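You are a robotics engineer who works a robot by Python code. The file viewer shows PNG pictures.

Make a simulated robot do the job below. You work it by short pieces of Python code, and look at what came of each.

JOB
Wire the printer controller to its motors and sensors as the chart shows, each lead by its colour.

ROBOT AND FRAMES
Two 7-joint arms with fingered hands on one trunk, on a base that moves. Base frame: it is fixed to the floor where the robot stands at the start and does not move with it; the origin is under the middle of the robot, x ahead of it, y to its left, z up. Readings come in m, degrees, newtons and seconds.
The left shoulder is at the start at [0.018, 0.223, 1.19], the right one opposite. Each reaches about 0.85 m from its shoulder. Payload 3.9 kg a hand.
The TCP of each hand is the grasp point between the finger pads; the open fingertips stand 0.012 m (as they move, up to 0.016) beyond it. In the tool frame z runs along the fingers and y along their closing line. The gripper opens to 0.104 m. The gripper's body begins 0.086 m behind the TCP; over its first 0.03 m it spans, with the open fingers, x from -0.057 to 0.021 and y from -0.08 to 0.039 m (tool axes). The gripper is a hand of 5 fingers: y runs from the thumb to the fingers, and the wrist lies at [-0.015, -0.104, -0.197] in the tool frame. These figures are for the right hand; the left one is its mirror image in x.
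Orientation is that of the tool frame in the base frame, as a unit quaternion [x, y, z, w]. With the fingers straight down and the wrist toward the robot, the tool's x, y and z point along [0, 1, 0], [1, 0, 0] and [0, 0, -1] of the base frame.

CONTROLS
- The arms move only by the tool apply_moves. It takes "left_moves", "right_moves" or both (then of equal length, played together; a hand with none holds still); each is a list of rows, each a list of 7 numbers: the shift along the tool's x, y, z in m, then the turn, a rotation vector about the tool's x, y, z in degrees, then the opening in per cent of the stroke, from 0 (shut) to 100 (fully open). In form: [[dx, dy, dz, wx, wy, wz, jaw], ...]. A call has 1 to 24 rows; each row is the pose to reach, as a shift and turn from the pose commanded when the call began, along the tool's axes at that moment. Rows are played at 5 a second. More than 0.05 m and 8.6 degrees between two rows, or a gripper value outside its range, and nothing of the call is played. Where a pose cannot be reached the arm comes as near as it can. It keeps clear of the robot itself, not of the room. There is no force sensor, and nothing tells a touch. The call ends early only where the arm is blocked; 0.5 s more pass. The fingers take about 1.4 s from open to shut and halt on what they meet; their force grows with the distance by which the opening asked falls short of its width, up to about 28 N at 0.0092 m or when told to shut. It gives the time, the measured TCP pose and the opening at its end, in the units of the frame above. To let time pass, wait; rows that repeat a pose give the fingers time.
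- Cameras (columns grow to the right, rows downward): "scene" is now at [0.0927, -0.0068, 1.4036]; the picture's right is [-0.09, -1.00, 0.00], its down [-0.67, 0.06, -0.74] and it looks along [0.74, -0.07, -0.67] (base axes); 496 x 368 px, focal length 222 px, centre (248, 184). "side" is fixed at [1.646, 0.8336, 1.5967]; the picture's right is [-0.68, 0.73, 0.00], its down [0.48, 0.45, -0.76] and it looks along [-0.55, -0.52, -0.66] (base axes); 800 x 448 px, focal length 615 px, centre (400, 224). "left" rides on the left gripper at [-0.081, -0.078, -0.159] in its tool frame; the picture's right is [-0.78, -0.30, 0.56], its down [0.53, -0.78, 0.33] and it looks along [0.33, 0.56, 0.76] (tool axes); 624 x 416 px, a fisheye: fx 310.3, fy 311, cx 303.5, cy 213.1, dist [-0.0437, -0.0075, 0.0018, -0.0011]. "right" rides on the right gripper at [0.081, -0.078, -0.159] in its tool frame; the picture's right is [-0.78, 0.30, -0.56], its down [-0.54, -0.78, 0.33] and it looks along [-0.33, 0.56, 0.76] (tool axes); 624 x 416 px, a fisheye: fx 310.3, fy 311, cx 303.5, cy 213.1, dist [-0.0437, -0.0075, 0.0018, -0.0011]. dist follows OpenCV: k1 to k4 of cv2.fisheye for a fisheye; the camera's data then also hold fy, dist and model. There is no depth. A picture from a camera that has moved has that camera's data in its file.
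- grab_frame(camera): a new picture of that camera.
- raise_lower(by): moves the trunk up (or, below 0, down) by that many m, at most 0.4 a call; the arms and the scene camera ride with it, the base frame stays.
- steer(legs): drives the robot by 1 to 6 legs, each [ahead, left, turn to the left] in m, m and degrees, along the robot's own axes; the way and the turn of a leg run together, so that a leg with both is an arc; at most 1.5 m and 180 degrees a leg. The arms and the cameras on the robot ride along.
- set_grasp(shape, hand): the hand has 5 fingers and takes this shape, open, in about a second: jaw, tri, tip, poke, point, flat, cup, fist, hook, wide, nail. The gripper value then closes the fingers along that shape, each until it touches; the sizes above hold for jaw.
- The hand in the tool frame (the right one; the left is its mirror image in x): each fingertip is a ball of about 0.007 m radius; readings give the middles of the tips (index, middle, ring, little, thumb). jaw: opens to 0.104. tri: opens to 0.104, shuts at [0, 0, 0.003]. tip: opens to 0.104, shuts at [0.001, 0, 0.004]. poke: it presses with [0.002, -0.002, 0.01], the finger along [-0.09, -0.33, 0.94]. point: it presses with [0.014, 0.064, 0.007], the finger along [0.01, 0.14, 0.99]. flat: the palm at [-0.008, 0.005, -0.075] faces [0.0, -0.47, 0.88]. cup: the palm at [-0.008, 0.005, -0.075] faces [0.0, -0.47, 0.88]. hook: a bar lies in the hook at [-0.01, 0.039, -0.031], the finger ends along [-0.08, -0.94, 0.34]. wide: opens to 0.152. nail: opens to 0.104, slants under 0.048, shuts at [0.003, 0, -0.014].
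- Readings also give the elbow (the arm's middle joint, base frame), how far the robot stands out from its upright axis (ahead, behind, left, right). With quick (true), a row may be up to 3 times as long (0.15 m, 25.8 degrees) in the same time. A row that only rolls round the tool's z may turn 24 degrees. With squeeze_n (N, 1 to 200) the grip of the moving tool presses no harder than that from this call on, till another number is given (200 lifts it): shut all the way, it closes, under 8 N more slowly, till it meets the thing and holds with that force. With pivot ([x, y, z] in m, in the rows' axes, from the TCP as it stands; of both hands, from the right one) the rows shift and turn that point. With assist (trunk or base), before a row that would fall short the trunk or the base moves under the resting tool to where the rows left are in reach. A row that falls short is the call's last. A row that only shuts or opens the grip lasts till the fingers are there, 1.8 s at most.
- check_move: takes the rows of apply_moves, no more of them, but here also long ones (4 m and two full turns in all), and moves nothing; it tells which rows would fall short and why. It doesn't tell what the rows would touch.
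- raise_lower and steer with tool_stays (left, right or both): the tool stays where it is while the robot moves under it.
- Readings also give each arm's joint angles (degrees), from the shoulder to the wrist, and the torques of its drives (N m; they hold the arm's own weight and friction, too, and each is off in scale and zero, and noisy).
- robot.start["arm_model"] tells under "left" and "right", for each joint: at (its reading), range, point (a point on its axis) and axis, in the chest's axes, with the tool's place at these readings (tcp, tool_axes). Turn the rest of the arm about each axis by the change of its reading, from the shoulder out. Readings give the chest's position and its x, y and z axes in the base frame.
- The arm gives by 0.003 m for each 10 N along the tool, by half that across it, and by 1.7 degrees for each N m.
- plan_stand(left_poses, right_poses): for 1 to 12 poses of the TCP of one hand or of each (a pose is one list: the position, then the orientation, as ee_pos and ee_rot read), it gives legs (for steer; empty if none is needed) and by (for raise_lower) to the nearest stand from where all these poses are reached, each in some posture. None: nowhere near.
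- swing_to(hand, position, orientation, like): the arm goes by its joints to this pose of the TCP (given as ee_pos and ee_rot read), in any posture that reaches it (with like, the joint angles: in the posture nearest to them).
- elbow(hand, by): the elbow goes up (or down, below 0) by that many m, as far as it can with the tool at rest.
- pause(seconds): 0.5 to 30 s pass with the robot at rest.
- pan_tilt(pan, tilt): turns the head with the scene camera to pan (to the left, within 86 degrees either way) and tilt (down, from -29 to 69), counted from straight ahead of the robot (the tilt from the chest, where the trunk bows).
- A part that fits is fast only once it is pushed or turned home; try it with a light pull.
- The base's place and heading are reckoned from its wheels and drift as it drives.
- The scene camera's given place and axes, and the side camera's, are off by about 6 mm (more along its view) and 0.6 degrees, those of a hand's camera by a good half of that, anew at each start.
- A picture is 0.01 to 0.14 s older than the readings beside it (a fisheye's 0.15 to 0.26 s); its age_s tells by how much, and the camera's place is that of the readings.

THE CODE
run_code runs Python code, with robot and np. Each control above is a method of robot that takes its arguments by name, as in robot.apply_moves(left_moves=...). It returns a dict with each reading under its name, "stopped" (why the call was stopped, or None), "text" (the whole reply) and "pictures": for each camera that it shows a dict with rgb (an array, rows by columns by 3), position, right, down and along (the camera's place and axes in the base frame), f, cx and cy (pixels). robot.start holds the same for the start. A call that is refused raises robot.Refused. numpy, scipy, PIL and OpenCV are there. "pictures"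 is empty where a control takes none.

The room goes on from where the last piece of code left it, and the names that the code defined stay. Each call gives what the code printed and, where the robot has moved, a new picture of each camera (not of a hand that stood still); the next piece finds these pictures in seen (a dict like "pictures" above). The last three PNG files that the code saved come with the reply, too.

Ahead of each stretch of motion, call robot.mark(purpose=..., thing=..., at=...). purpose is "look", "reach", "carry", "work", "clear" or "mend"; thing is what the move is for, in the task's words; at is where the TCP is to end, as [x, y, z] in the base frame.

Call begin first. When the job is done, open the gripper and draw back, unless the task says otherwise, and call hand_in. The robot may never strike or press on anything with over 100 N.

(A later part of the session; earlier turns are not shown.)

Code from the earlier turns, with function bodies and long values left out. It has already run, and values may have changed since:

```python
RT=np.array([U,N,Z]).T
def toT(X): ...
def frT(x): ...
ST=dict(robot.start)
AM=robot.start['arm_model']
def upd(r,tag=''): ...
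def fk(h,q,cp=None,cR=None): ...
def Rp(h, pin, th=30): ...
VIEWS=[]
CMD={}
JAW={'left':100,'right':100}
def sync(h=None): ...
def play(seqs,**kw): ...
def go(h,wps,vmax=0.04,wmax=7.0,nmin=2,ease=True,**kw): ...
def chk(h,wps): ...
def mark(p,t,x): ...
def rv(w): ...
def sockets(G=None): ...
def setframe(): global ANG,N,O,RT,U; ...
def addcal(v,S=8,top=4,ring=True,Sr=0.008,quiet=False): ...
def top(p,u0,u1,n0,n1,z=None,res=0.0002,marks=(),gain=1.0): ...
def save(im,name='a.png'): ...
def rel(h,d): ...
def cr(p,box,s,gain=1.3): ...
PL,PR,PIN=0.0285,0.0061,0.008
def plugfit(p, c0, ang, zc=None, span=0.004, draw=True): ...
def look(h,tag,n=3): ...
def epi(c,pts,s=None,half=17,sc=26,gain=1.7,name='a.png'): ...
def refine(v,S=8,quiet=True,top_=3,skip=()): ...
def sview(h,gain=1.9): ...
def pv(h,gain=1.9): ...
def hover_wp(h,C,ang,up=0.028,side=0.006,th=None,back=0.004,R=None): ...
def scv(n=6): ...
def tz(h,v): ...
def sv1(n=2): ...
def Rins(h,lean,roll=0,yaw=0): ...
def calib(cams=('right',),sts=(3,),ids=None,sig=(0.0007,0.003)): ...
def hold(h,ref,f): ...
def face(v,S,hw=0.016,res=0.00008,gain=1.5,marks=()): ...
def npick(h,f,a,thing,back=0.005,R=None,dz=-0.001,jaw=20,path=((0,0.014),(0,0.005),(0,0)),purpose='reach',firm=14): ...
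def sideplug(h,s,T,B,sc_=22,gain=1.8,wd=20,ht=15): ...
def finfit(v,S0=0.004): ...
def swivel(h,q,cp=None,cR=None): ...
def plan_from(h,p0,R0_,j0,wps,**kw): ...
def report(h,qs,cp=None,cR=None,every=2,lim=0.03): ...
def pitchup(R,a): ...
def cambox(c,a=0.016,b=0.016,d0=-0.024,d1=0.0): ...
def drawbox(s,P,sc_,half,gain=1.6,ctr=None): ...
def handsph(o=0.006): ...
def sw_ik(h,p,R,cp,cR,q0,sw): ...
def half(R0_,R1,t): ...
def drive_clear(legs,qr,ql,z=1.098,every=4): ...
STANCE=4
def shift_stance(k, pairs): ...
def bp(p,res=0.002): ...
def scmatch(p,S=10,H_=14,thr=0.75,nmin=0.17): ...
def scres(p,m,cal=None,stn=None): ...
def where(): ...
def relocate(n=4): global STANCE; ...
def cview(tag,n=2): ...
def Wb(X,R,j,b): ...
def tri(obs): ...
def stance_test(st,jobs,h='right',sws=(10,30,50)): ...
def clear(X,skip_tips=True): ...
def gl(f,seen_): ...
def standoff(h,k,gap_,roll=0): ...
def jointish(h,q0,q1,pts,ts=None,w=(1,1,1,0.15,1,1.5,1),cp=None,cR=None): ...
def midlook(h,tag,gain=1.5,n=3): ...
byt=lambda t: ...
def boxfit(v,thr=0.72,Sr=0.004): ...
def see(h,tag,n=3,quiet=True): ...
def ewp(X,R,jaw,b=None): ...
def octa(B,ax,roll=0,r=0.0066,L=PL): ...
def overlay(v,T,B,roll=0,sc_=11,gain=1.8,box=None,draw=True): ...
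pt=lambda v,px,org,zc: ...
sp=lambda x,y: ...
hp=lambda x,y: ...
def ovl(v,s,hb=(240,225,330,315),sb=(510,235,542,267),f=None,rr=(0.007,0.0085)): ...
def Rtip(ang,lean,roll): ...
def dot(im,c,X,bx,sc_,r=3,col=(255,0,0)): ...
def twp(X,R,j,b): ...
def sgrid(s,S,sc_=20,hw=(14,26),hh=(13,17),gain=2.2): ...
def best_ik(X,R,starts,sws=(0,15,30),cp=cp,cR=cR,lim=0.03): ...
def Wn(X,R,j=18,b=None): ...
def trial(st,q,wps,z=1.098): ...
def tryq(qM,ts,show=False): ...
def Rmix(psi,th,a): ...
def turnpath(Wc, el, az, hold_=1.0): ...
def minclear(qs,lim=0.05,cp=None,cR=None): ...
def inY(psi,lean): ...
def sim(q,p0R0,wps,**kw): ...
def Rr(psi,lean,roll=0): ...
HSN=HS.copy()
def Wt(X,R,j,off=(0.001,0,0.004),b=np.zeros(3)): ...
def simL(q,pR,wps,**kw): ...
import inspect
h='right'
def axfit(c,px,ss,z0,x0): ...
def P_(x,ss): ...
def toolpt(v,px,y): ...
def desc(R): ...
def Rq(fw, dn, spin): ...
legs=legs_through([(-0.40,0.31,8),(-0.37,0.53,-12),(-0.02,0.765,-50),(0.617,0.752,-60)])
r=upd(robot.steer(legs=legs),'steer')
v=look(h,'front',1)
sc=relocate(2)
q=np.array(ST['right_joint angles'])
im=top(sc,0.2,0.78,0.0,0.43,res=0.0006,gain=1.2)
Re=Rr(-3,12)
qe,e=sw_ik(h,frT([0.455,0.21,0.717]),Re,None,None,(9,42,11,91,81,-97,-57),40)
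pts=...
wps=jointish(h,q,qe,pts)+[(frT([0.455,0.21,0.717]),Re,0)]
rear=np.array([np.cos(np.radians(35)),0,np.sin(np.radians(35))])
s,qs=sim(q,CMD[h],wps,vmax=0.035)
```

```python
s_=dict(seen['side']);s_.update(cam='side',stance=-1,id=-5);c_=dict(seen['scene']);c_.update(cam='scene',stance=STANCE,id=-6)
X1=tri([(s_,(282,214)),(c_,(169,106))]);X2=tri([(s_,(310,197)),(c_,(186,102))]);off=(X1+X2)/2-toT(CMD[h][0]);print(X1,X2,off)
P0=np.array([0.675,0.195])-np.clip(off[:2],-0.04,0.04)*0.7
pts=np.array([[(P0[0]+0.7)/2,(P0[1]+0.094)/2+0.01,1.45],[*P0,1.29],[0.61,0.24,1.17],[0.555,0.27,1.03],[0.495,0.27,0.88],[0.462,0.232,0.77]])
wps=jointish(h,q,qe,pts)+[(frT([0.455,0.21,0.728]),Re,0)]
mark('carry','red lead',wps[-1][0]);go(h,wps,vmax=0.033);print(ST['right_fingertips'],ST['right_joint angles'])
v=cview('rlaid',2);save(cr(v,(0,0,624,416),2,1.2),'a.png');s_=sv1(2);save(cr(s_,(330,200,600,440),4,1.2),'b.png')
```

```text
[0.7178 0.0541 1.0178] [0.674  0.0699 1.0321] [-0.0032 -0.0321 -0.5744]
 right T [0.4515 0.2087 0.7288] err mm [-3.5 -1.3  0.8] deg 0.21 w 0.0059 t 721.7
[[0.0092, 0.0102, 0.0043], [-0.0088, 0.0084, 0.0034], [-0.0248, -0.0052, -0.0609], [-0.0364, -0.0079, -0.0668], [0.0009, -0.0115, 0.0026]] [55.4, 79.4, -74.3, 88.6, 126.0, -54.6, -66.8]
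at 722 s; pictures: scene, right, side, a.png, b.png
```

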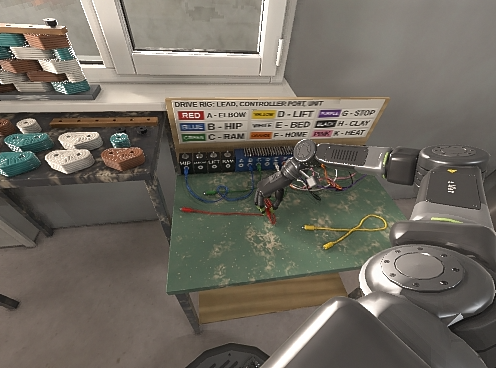

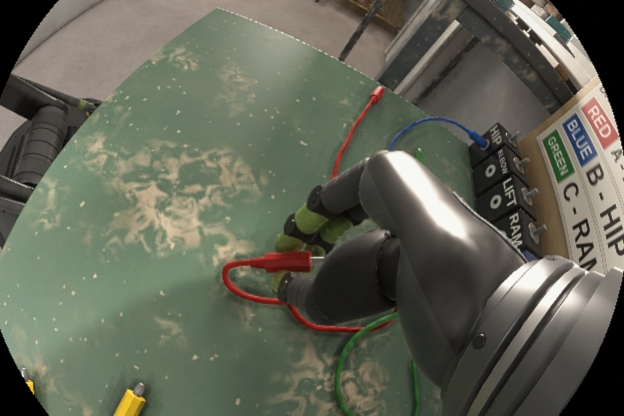

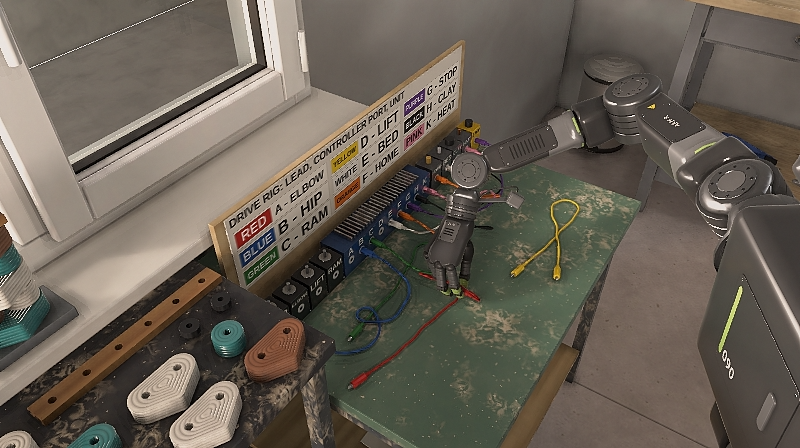

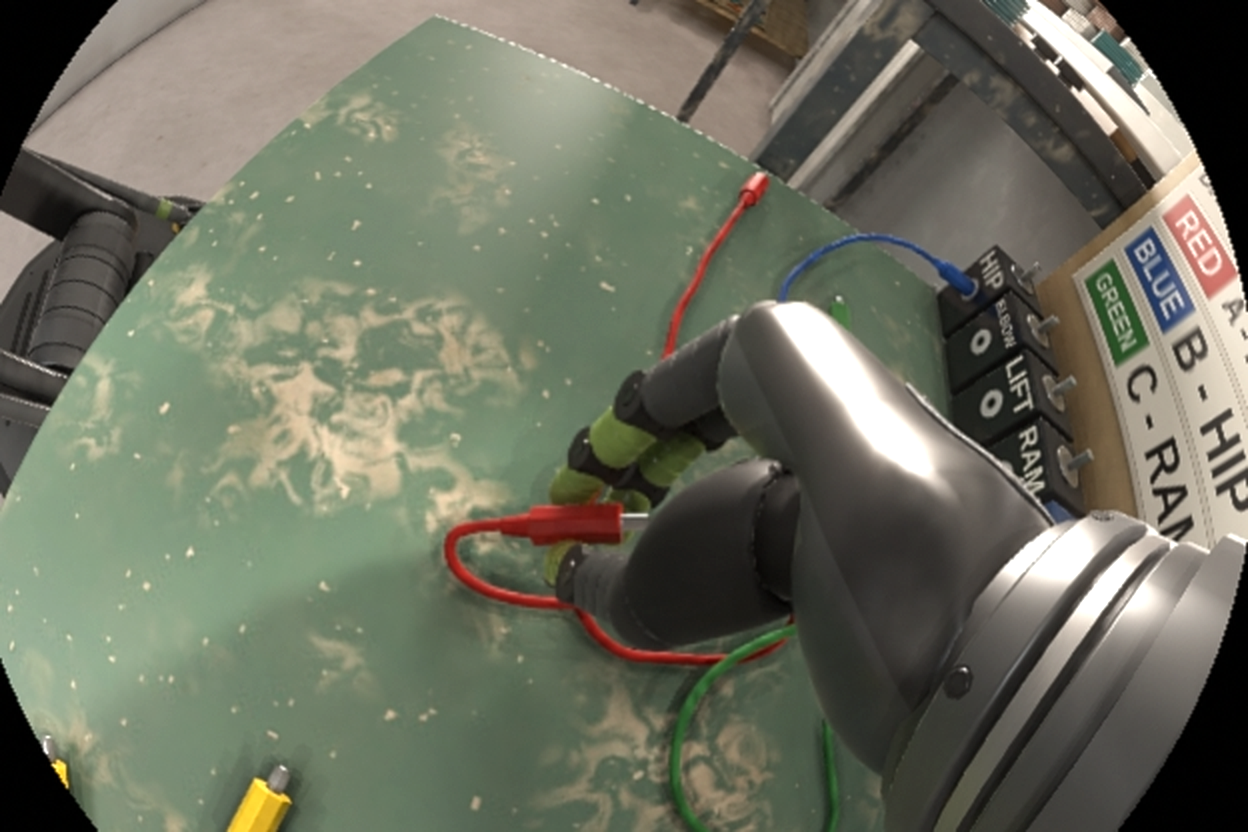

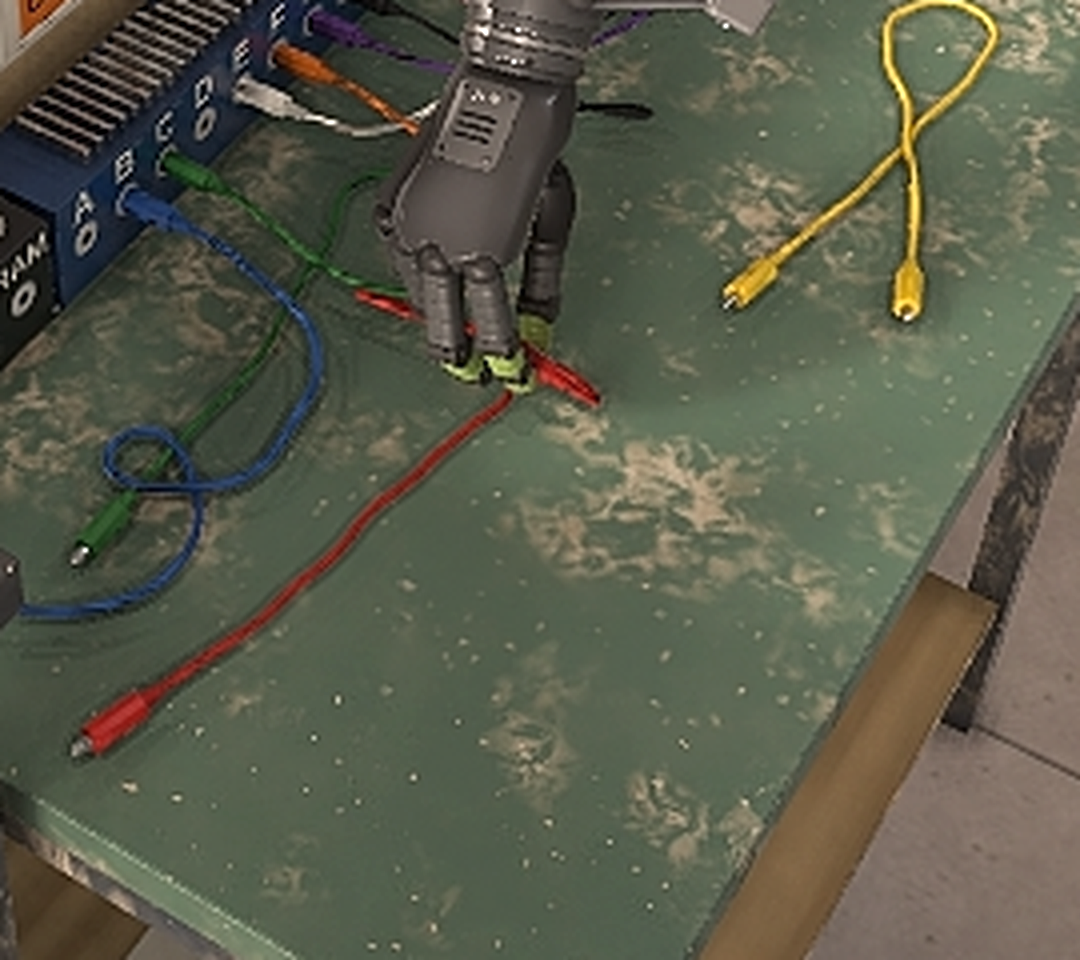

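```python
q=np.array(ST['right_joint angles'])
wps=[(frT([0.48,0.265,0.735]),Rr(5,12),0),(frT([0.54,0.29,0.73]),Rr(20,10),0),(frT([0.58,0.285,0.718]),Rr(30,10),0)]
s,qs=sim(q,CMD[h],wps,vmax=0.03);report(h,qs,every=3)
```

```text
rows 8 sw [104, 101, 92] 91 {} q4max 104.0 q6 -65.0 -53.0 end [ 61.  62. -76.  96. 111. -65. -67.]
  0 [0.46 0.22 0.73] [55, 80, -75, 91, 125, -54, -66] sw 104 el [0.19 0.39 1.05] {}
  3 [0.5  0.28 0.73] [56, 79, -76, 103, 118, -54, -63] sw 101 el [0.19 0.38 1.04] {}
  6 [0.57 0.29 0.72] [60, 64, -76, 98, 111, -63, -66] sw 92 el [0.25 0.34 1.  ] {}
  7 [0.58 0.29 0.72] [61, 62, -76, 96, 111, -65, -67] sw 91 el [0.26 0.33 1.  ] {}
at 722 s; pictures: none, as the robot has not moved
```

```python
mark('carry','red lead',wps[-1][0]);go(h,wps,vmax=0.03);print(ST['right_fingertips'],ST['right_joint angles'])
v=cview('rlaid2',2);tz(h,v);save(cr(v,(0,0,624,416),2,1.2),'a.png');s_=sv1(2);save(cr(s_,(330,200,600,440),4,1.2),'b.png')
```

```text
right T [0.5782 0.2841 0.7188] err mm [-1.8 -0.9  0.8] deg 0.28 w 0.0049 t 724.2
[[0.0092, 0.0102, 0.0043], [-0.0088, 0.0084, 0.0034], [-0.0251, -0.0057, -0.0611], [-0.0364, -0.0079, -0.0668], [0.0009, -0.0115, 0.0026]] [60.1, 61.5, -75.6, 95.3, 111.1, -65.4, -67.8]
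 tips z [18.1 18.3] gap 0.0233 [0.0092, 0.0102, 0.0043] [0.0009, -0.0115, 0.0026]
at 727 s; pictures: scene, right, side, a.png, b.png
```

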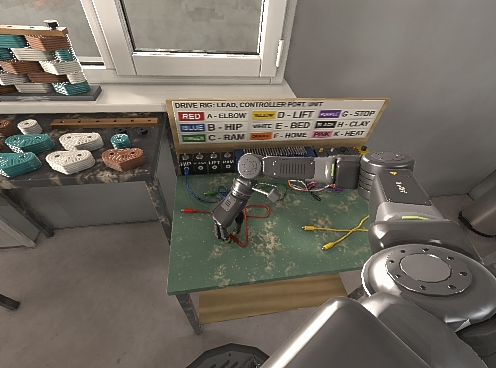

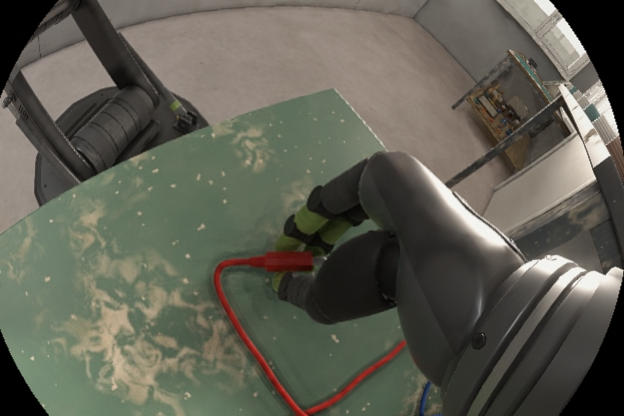

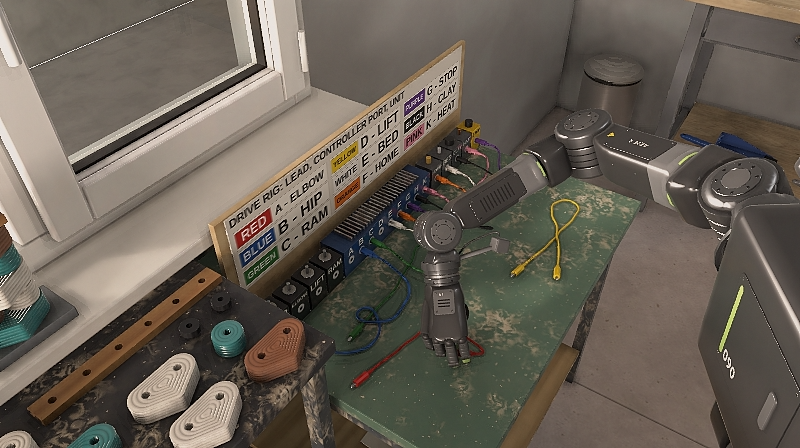

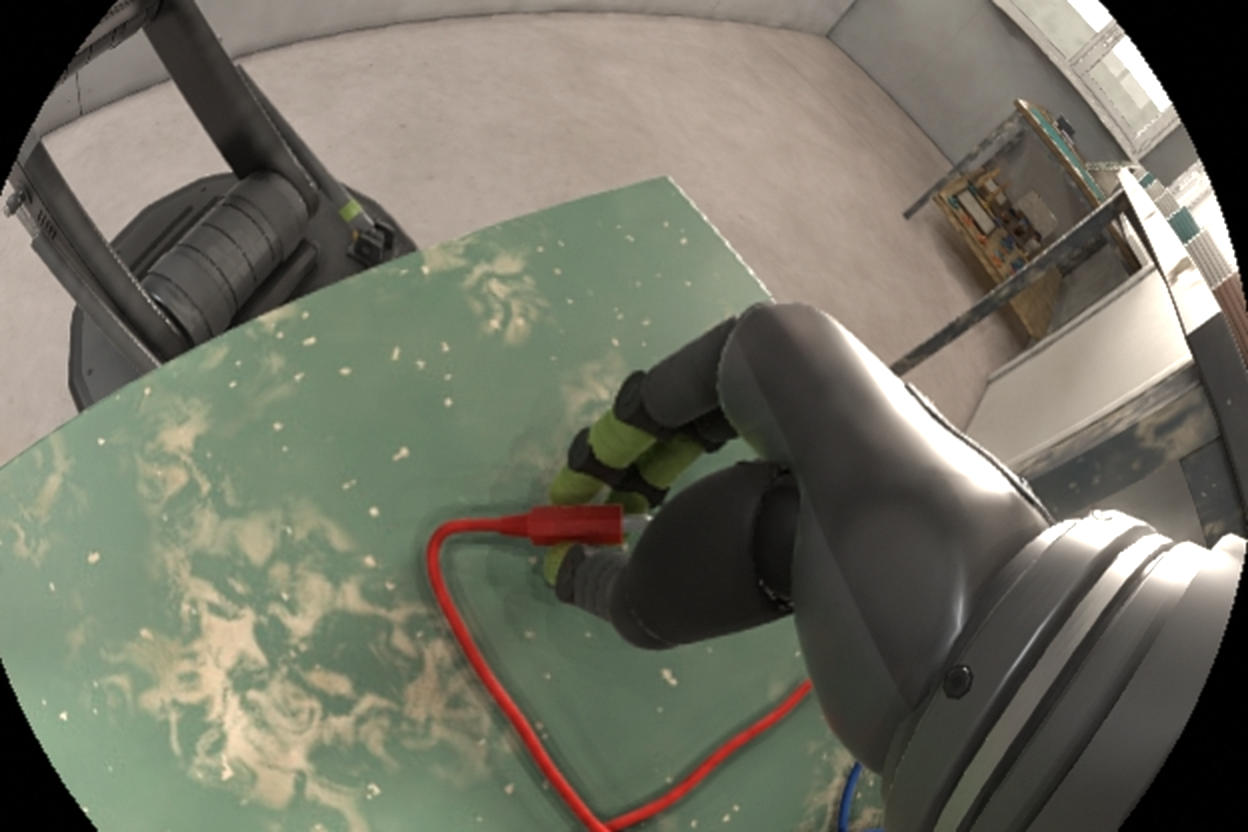

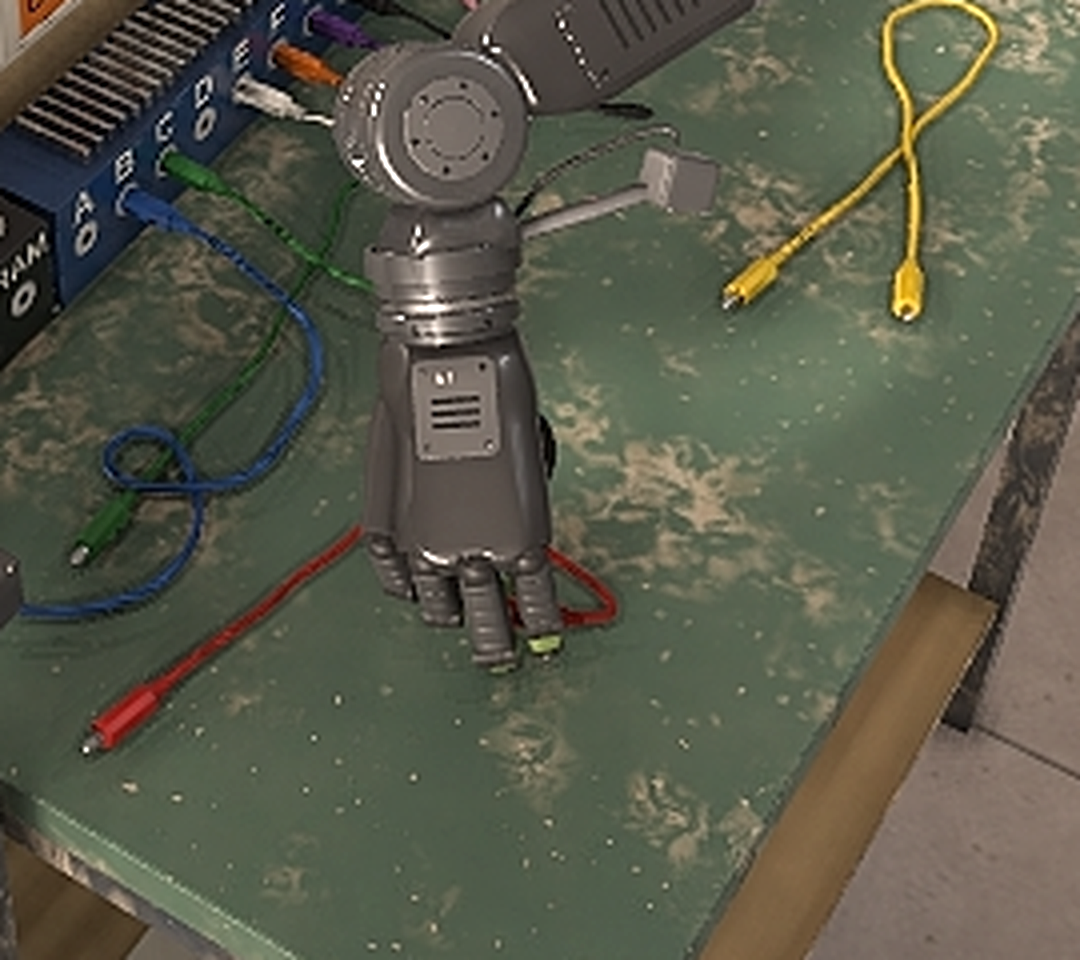

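```python
sc=scv(3);print(ST['time_s'],toT(CMD[h][0]),JAW,ST['right_fingertips'],ST['right_joint angles'])
save(top(sc,0.25,0.78,0.0,0.43,res=0.0006,gain=1.2),'a.png')
```

```text
724.2 [0.58  0.285 0.718] {'left': 22.0, 'right': 0.0} [[0.0092, 0.0102, 0.0043], [-0.0088, 0.0084, 0.0034], [-0.0251, -0.0057, -0.0611], [-0.0364, -0.0079, -0.0668], [0.0009, -0.0115, 0.0026]] [60.1, 61.5, -75.6, 95.3, 111.1, -65.4, -67.8]
at 728 s; pictures: a.png
```

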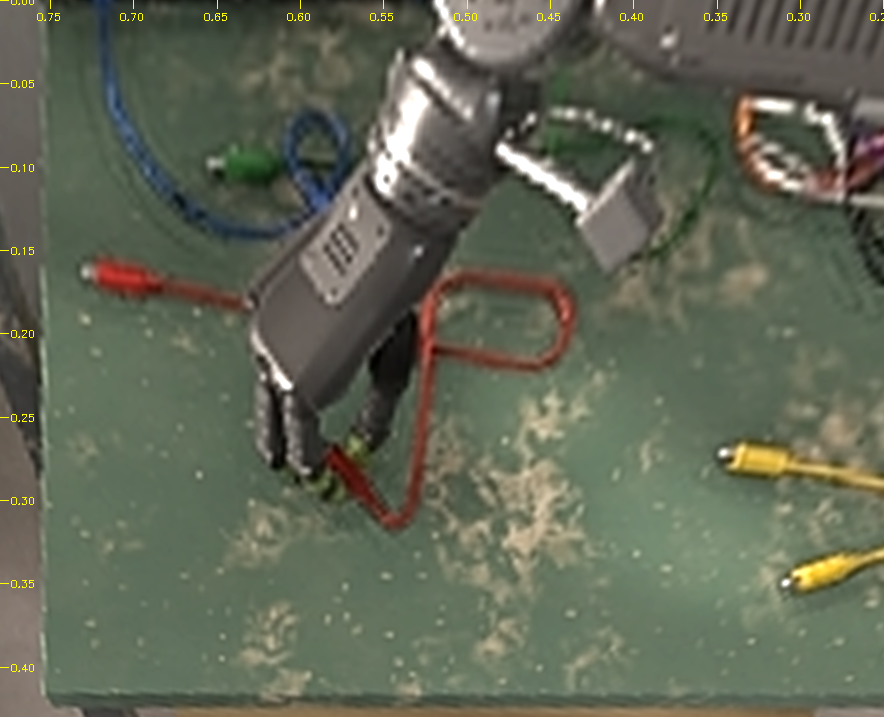

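```python
p,R=CMD[h];mark('clear','red lead',rel(h,[0,0,0.06]))
play({h:[(rel(h,[0,0,-0.005]),R,0),(rel(h,[0,0,-0.005]),R,30),(rel(h,[0,0,0.008]),R,45),(rel(h,[-0.002,0,0.035]),Rr(24,11),65),(rel(h,[-0.005,0,0.06]),Rr(17,12),90),(rel(h,[-0.006,0,0.07]),Rr(12,12),100)]})
upd(robot.set_grasp(shape='nail',hand='right'),'shape');JAW[h]=100;HS=HSN.copy()
sc=scv(4);save(top(sc,0.25,0.78,0.0,0.43,res=0.0006,gain=1.2),'a.png');v=look(h,'rfree',3);save(top(v,0.4,0.78,0.1,0.43,res=0.0004,gain=1.2),'b.png');print(ST['right_joint angles'])
```

```text
right T [0.572  0.2825 0.7869] err mm [-2.  -2.5 -1.1] deg 0.38 w 0.0912 t 730.7
[62.4, 71.4, -71.3, 107.0, 111.3, -59.8, -46.8]
at 732 s; pictures: scene, right, side, a.png, b.png
```

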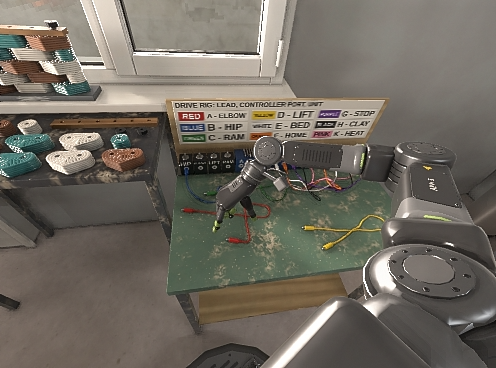

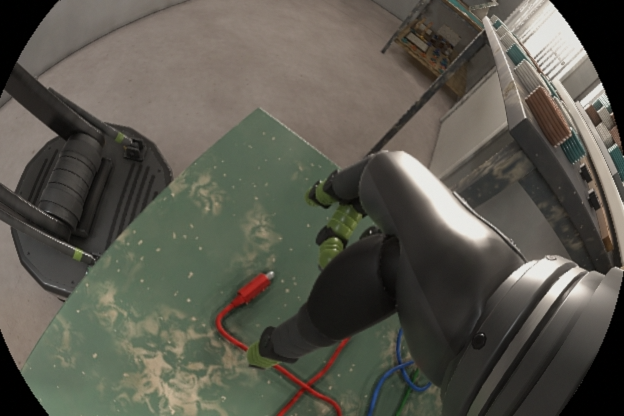

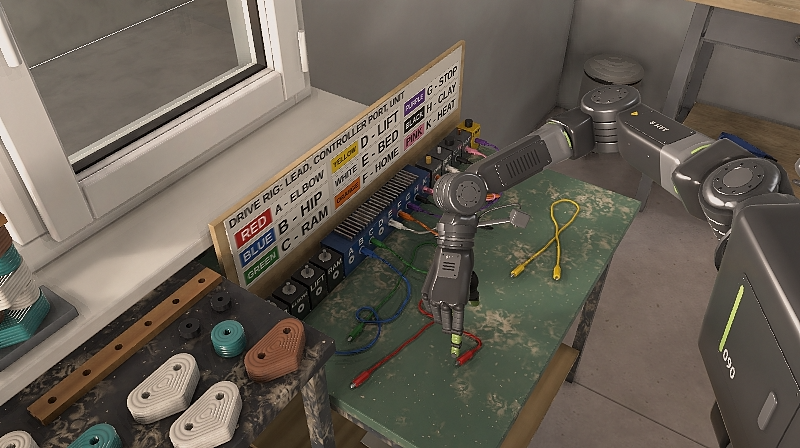

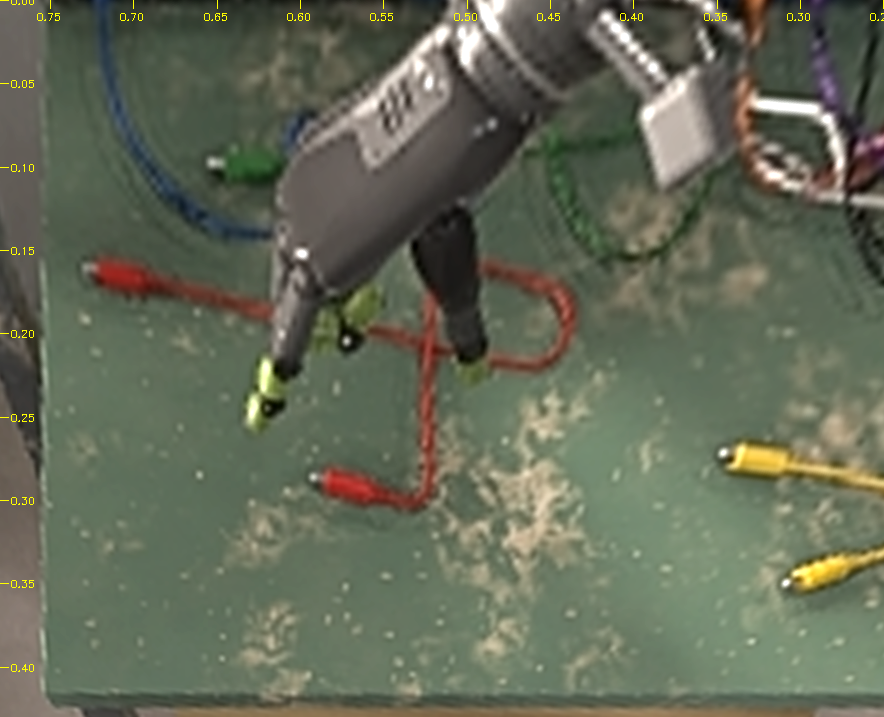

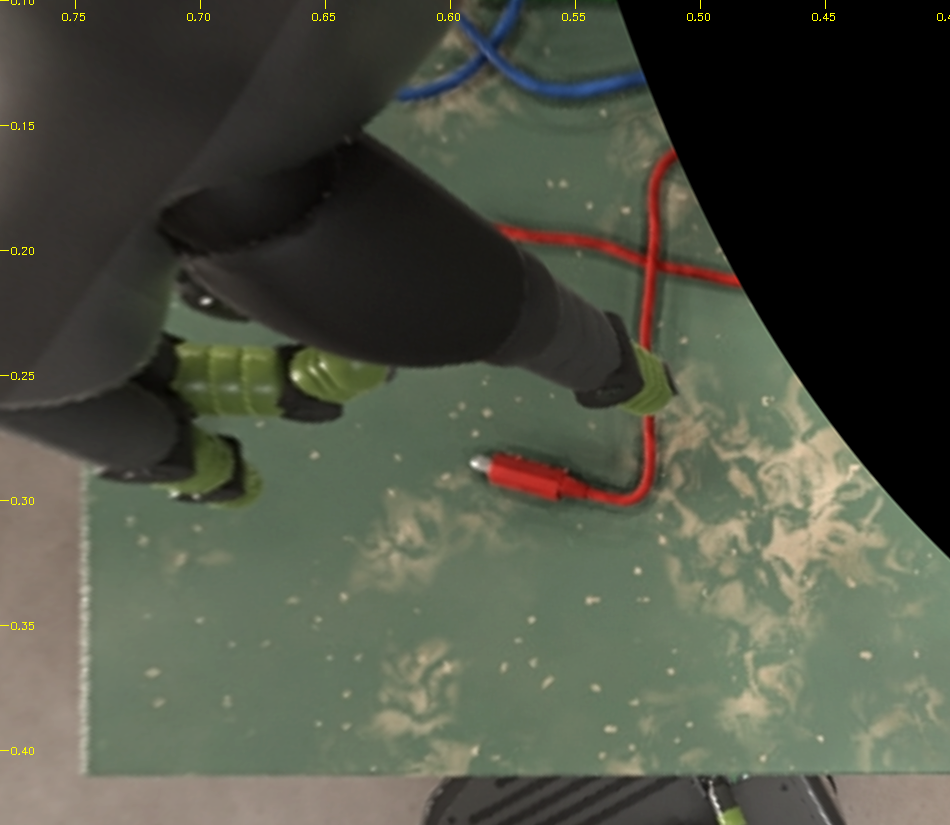

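```python
f=plugfit(v,(0.570,0.291),-14);C,ang=f[0],f[1]
q=np.array(ST['right_joint angles']);S=sockets()
hv=hover_wp(h,C,ang)
wps=[(frT([0.56,0.28,0.80]),Rr(-45,20),50),hv]
s,qs=sim(q,CMD[h],wps,wmax=8);print(qs[-1].round(),swivel(h,qs[-1]))
w2=[(frT([0.54,0.2,0.78]),Rp(h,-55,28),0),Wn(S['A']+[0,0.07,0.012],Rins(h,28,8)),Wn(S['A']+[0,0.016,0],Rins(h,28,11))]
s2,qs2=sim(qs[-1],s[-1][:2],w2)
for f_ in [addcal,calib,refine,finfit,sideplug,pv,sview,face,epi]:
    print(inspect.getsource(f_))
```

```text
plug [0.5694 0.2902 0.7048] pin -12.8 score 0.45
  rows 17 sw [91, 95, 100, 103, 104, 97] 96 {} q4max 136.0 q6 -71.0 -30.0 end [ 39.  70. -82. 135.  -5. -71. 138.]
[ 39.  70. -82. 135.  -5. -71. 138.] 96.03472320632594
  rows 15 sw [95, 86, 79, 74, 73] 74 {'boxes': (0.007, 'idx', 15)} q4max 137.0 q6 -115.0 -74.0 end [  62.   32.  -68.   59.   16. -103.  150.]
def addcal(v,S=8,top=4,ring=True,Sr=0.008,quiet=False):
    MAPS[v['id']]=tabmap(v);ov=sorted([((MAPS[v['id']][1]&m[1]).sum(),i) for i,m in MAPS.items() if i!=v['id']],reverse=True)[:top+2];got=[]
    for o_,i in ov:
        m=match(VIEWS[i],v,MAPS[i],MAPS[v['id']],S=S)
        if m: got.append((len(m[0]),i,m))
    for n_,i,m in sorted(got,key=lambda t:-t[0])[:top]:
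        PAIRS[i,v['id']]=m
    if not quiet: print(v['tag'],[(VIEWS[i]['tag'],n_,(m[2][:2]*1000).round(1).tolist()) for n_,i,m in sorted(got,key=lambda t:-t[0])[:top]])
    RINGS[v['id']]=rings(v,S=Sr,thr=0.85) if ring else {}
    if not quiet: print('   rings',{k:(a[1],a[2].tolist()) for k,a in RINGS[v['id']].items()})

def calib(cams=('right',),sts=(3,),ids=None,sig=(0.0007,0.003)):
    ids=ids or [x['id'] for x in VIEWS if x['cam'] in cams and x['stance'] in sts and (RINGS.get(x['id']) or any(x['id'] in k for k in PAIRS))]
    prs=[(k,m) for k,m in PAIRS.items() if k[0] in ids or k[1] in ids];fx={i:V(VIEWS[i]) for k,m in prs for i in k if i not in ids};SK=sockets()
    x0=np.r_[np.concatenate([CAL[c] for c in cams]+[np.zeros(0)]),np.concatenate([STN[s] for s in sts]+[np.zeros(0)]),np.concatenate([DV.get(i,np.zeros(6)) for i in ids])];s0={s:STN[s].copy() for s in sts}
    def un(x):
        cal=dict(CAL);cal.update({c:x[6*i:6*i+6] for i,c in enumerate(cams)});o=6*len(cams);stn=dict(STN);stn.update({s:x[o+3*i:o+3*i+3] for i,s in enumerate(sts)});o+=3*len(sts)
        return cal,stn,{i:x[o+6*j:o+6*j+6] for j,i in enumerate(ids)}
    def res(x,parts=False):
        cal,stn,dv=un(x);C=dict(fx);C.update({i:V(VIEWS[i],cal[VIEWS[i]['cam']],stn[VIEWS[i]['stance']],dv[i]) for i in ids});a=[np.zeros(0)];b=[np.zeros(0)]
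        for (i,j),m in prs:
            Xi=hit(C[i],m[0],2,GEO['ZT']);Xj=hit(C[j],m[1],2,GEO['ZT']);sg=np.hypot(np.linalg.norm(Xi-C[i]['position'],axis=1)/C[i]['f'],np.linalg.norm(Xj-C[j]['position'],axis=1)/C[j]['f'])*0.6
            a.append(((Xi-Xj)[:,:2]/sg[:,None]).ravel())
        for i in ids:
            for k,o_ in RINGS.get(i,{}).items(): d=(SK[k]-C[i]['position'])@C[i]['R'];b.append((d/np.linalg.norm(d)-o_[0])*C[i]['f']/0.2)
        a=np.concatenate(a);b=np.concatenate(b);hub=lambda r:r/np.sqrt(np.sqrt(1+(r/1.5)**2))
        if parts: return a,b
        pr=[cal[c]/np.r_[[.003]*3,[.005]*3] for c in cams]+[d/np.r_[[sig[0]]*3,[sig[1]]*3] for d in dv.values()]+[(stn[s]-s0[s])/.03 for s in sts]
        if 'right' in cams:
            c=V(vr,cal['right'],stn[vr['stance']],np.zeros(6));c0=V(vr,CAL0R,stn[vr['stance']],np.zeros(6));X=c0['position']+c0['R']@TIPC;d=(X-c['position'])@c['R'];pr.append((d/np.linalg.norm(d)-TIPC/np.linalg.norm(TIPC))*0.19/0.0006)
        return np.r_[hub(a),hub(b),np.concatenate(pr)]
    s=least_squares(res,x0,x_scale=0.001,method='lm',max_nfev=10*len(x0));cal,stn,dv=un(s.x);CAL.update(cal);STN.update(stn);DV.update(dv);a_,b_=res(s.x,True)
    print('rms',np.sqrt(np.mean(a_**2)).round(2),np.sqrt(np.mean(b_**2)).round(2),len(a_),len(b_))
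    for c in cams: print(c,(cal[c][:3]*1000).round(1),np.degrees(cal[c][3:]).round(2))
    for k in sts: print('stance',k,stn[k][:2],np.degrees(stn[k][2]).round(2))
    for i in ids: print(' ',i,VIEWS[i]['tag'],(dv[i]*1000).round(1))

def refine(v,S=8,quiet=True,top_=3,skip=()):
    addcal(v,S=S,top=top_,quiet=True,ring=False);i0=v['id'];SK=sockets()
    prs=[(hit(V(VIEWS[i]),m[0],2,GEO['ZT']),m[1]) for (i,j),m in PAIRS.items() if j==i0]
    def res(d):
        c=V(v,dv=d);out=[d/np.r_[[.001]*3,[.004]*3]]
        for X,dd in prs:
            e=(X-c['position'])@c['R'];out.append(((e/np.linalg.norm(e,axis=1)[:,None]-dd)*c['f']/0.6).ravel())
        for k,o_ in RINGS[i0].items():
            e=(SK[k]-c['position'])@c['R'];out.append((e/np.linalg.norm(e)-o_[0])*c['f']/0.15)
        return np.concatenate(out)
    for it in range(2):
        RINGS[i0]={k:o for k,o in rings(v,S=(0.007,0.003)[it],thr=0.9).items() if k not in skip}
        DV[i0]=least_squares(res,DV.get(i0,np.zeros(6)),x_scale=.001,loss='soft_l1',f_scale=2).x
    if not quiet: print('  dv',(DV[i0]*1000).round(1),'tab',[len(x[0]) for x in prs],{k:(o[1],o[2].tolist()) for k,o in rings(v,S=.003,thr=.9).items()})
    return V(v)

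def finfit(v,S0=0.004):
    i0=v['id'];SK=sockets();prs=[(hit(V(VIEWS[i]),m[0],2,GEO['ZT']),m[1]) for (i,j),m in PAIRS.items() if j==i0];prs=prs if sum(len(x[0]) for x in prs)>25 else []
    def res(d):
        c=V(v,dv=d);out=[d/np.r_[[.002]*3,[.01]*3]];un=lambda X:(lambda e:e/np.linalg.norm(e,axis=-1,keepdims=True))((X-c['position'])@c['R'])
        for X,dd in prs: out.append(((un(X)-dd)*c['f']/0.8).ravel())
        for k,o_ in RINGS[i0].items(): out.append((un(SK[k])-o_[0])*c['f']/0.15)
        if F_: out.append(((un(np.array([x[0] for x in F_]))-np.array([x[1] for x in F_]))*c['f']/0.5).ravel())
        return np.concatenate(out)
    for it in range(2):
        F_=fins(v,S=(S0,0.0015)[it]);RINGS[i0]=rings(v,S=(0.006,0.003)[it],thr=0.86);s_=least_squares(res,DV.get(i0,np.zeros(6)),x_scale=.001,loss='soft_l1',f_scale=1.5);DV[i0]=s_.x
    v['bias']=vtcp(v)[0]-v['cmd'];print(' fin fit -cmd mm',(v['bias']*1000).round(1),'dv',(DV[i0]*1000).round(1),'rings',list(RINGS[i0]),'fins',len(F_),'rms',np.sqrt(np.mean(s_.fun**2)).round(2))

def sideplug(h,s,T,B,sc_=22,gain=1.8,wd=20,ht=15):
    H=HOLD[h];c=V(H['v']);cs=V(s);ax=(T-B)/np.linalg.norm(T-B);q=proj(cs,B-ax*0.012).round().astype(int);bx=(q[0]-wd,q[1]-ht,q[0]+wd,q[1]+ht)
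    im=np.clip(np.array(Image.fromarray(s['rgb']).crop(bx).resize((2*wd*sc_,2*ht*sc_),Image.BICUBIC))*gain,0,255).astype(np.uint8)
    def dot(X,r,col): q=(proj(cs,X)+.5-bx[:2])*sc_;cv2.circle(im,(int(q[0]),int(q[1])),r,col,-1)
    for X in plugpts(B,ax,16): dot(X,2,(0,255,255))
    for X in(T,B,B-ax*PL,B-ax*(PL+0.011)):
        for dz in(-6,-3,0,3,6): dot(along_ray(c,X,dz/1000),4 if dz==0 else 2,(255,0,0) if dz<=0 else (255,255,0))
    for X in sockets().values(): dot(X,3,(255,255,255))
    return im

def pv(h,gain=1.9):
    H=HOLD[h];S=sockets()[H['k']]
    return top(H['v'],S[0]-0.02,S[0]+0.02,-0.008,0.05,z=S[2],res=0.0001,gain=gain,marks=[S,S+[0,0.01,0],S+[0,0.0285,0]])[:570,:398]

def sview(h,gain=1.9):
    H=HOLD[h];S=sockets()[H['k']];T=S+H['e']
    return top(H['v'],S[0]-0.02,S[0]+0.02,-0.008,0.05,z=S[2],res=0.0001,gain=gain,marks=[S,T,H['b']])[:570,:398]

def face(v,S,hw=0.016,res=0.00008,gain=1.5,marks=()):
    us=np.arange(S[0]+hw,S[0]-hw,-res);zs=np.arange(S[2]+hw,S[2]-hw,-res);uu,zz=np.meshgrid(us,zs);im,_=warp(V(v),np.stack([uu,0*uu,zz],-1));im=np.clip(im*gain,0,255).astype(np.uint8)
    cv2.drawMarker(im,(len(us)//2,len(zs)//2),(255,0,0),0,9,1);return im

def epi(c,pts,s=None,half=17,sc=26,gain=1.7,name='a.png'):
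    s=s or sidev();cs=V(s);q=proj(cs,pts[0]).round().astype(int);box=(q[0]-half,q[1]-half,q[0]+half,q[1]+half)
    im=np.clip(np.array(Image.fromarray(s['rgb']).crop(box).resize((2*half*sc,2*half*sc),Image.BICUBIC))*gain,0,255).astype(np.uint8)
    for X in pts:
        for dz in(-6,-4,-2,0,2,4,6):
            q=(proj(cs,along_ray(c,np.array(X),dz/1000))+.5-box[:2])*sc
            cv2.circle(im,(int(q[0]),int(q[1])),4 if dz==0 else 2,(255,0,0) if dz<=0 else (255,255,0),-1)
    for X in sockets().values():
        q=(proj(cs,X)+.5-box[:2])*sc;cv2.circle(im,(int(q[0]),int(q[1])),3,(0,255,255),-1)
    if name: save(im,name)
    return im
at 732 s; pictures: none, as the robot has not moved
```

```python
hp=hover_wp(h,C,ang,up=0.065,side=0.008)
qh,e=sw_ik(h,hp[0],hp[1],None,None,(-5,15,0,120,0,-75,60),22);print(qh.round(),e)
for t in np.linspace(0,1,9):
    q_=q*(1-t)+qh*t;p_,R_,pts=fk(h,q_);print(toT(p_).round(3),round(swivel(h,q_)),minclear([q_],0.05))
s,qs=sim(qh,hp[:2],[hv]);s2,qs2=sim(qs[-1],s[-1][:2],w2)
```

```text
[-14.  16.   2. 141.   1. -76.  62.] 1.5543122344752192e-13
[0.57  0.283 0.788] 91 {}
[0.603 0.313 0.767] 83 {}
[0.636 0.338 0.754] 74 {}
[0.667 0.355 0.75 ] 65 {}
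[0.69  0.362 0.753] 54 {}
[0.699 0.355 0.759] 44 {}
[0.686 0.336 0.763] 35 {}
[0.644 0.313 0.762] 27 {}
[0.571 0.296 0.757] 22 {}
  rows 3 sw [22] 22 {} q4max 139.0 q6 -74.0 -68.0 end [-17.  15.   1. 135.  -0. -68.  62.]
  rows 15 sw [20, 7, 0, -4, -3] -2 {'boxes': (0.007, 'idx', 15)} q4max 137.0 q6 -98.0 -71.0 end [ 44.   3.   6.  59. -56. -90. 116.]
at 732 s; pictures: none, as the robot has not moved
```

```python
for sw in(35,45,55):
    q_,e=sw_ik(h,*CMD[h],None,None,(15,40,-10,110,75,-90,-55),sw);print(sw,q_.round(),e,'dz elbow',(fk(h,q_)[2][3][2]-fk(h,q)[2][3][2]).round(3))
    s,qs=sim(q_,CMD[h],wps,wmax=8);s2,qs2=sim(qs[-1],s[-1][:2],w2)
```

```text
35 [  22.   35.   -0.  107.   78. -105.  -42.] 1.6653345369377348e-14 dz elbow -0.191
  rows 17 sw [35, 33, 30, 26, 16, -1] -4 {} q4max 136.0 q6 -104.0 -68.0 end [-14.  -8.  13. 135.   2. -68.  35.]
  rows 15 sw [-7, -20, -27, -29, -26] -24 {'boxes': (0.007, 'idx', 15)} q4max 137.0 q6 -82.0 -70.0 end [ 47.  -7.  26.  59. -75. -80. 111.]
45 [ 22.  42.  -7. 107.  84. -97. -41.] 2.220446049250313e-14 dz elbow -0.165
  rows 17 sw [45, 45, 44, 39, 30, 11] 8 {} q4max 136.0 q6 -96.0 -68.0 end [-16.   3.   7. 135.   1. -68.  48.]
  rows 15 sw [6, -7, -14, -17, -16] -14 {'boxes': (0.007, 'idx', 15)} q4max 137.0 q6 -89.0 -70.0 end [ 45.  -3.  17.  59. -66. -85. 113.]
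55 [ 24.  50. -15. 107.  89. -89. -40.] 5.551115123125783e-14 dz elbow -0.135
  rows 17 sw [55, 58, 60, 56, 45, 25] 22 {} q4max 136.0 q6 -87.0 -67.0 end [-17.  15.   1. 135.  -0. -68.  62.]
  rows 15 sw [20, 7, 0, -4, -3] -2 {'boxes': (0.007, 'idx', 15)} q4max 137.0 q6 -98.0 -71.0 end [ 44.   3.   6.  59. -56. -90. 116.]
at 732 s; pictures: none, as the robot has not moved
```

```python
mark('reach','red lead',hv[0])
r=upd(robot.elbow(hand='right',by=-0.11),'elbow');q=np.array(ST['right_joint angles']);print(q,swivel(h,q))
s,qs=sim(q,CMD[h],wps,wmax=8)
go(h,wps,wmax=8);q=np.array(ST['right_joint angles']);print(q,swivel(h,q))
a=look(h,'hover',3);addcal(a,S=12,Sr=0.012);save(cr(a,(0,0,624,416),2,1.2),'a.png')
```

```text
[ 28.1  56.6 -22.6 106.8  94.5 -81.8 -41.2] 63.66304747890044
  rows 17 sw [64, 70, 78, 77, 62, 41] 38 {} q4max 136.0 q6 -80.0 -50.0 end [-16.  29.  -7. 135.  -2. -68.  78.]
 right T [0.5688 0.2933 0.7208] err mm [-1.5 -1.   1.2] deg 0.26 w 0.0233 t 738.3
[-16.9  27.1  -4.  134.7   0.  -67.4  74.8] 36.1428805117235
hover [('hoverB2', 58, [2.3, -3.3]), ('ref', 56, [2.3, -2.9]), ('hoverB1', 53, [2.3, -2.9]), ('ref', 50, [2.4, -2.8])]
   rings {'D': (0.93, [-2.0, -2.5]), 'A': (0.95, [-2.3, -2.2]), 'RAM': (0.97, [-2.2, -2.1]), 'LIFT': (0.98, [-1.9, -1.9]), 'ELBOW': (0.95, [-1.6, -1.8])}
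at 738 s; pictures: scene, right, side, a.png
```

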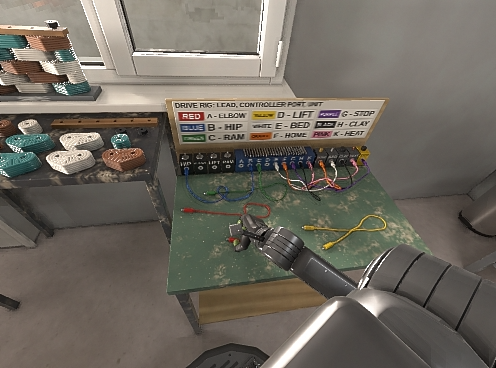

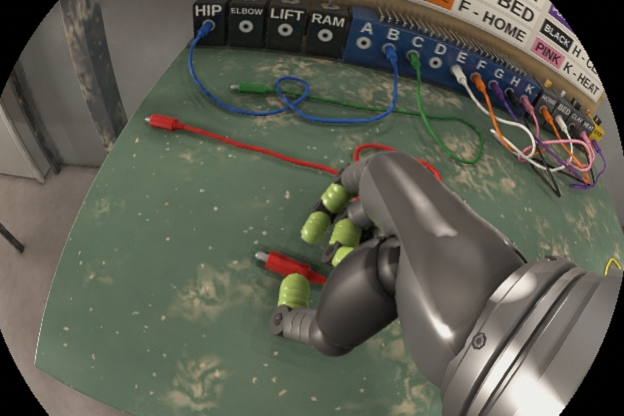

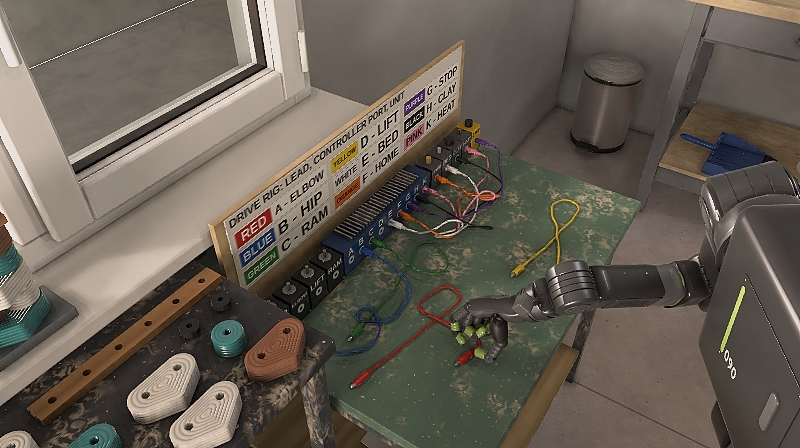

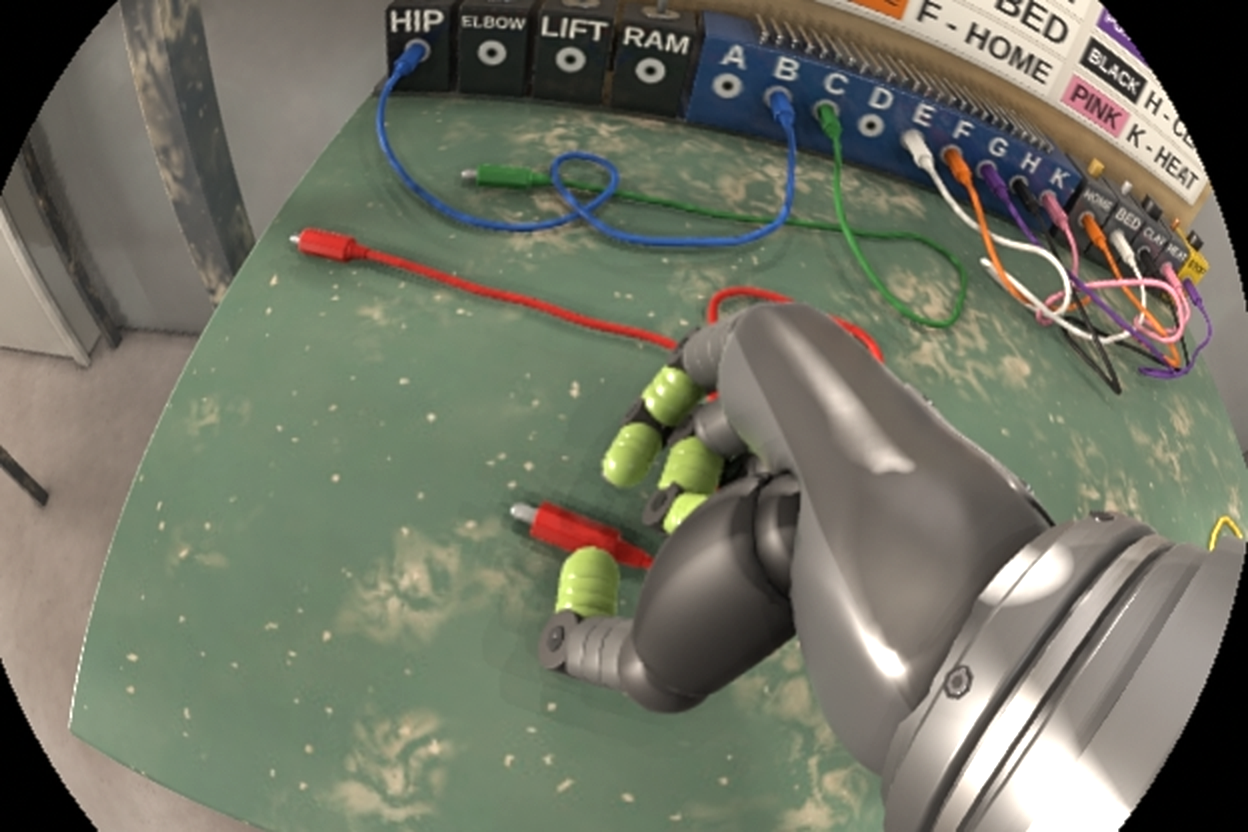

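```python
calib(cams=(),sts=(STANCE,),ids=[a['id']]);setframe();print(where())
a=see(h,'hover',3,quiet=False);f2=plugfit(a,(C[0]+0.002,C[1]-0.003),ang);save(f2[2],'a.png');print(PL,PR,PIN)
```

```text
rms 0.25 0.38 434 15
stance 12 [0.5677 0.0698] 5.03
  268 hover [-0.1  0.5  0.8 -1.5  0.1 -0.2]
(np.float64(0.617), np.float64(0.742), np.float64(-61.0))
  dv [-0.2  0.6  0.8 -1.2  0.2 -0.1] tab [101, 56, 53] {'D': (0.96, [0.0, 0.0]), 'A': (0.96, [-0.2, 0.0]), 'RAM': (0.98, [-0.2, -0.0]), 'LIFT': (0.98, [-0.1, -0.0]), 'ELBOW': (0.97, [0.1, -0.1])}
 seen TCP [0.5666 0.2954 0.7204] -cmd mm [-2.  -1.2  0.8] rot [-0.  -0.   0.2] rings 5 table 210
 plug [0.5713 0.2913 0.7048] pin -14.8 score 0.47
0.0285 0.0061 0.0085
at 738 s; pictures: a.png
```

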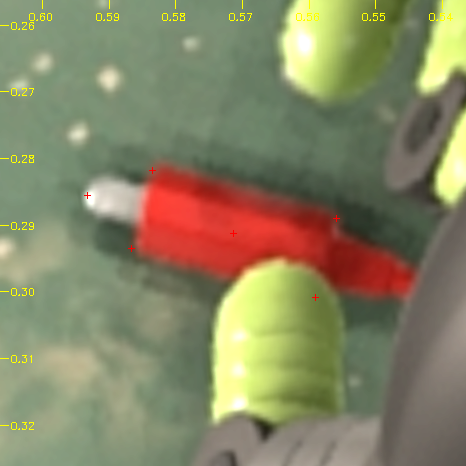

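```python
ref=npick(h,f2,a,'red lead',dz=-0.0012,jaw=20)
f3=plugfit(ref,f2[0][:2],f2[1]);save(f3[2],'a.png');H=hold(h,ref,f3);H['k']='A'
```

```text
right T [0.5707 0.2895 0.6944] err mm [-0.8 -1.7  3.8] deg 0.35 w 0.0219 t 739.4
 table force [-1.   2.9 -4.9]
 right T [0.5707 0.2895 0.6948] err mm [-0.8 -1.7  4.2] deg 0.41 w 0.0109 t 740.2
 gap 0.0252
 right T [0.5702 0.289  0.694 ] err mm [-1.2 -2.2  3.4] deg 0.35 w 0.0073 t 740.9
 gap 0.0208 [ 0.   3.2 -4. ]
 seen TCP [0.5701 0.2879 0.6933] -cmd mm [-1.4 -3.3  2.7] rot [-0.3  0.   0.1] rings 3 table 261
 tips z [8.4 9.3] gap 0.0208 [0.004, 0.0083, -0.0136] [0.0023, -0.0123, -0.0157]
 plug [0.5706 0.2899 0.7048] pin -16.4 score 0.59
 in tool [ 0.0054 -0.002  -0.0102] [0.882  0.0293 0.4704]
 grip 18.3 mm behind the front
at 742 s; pictures: scene, right, side, a.png
```

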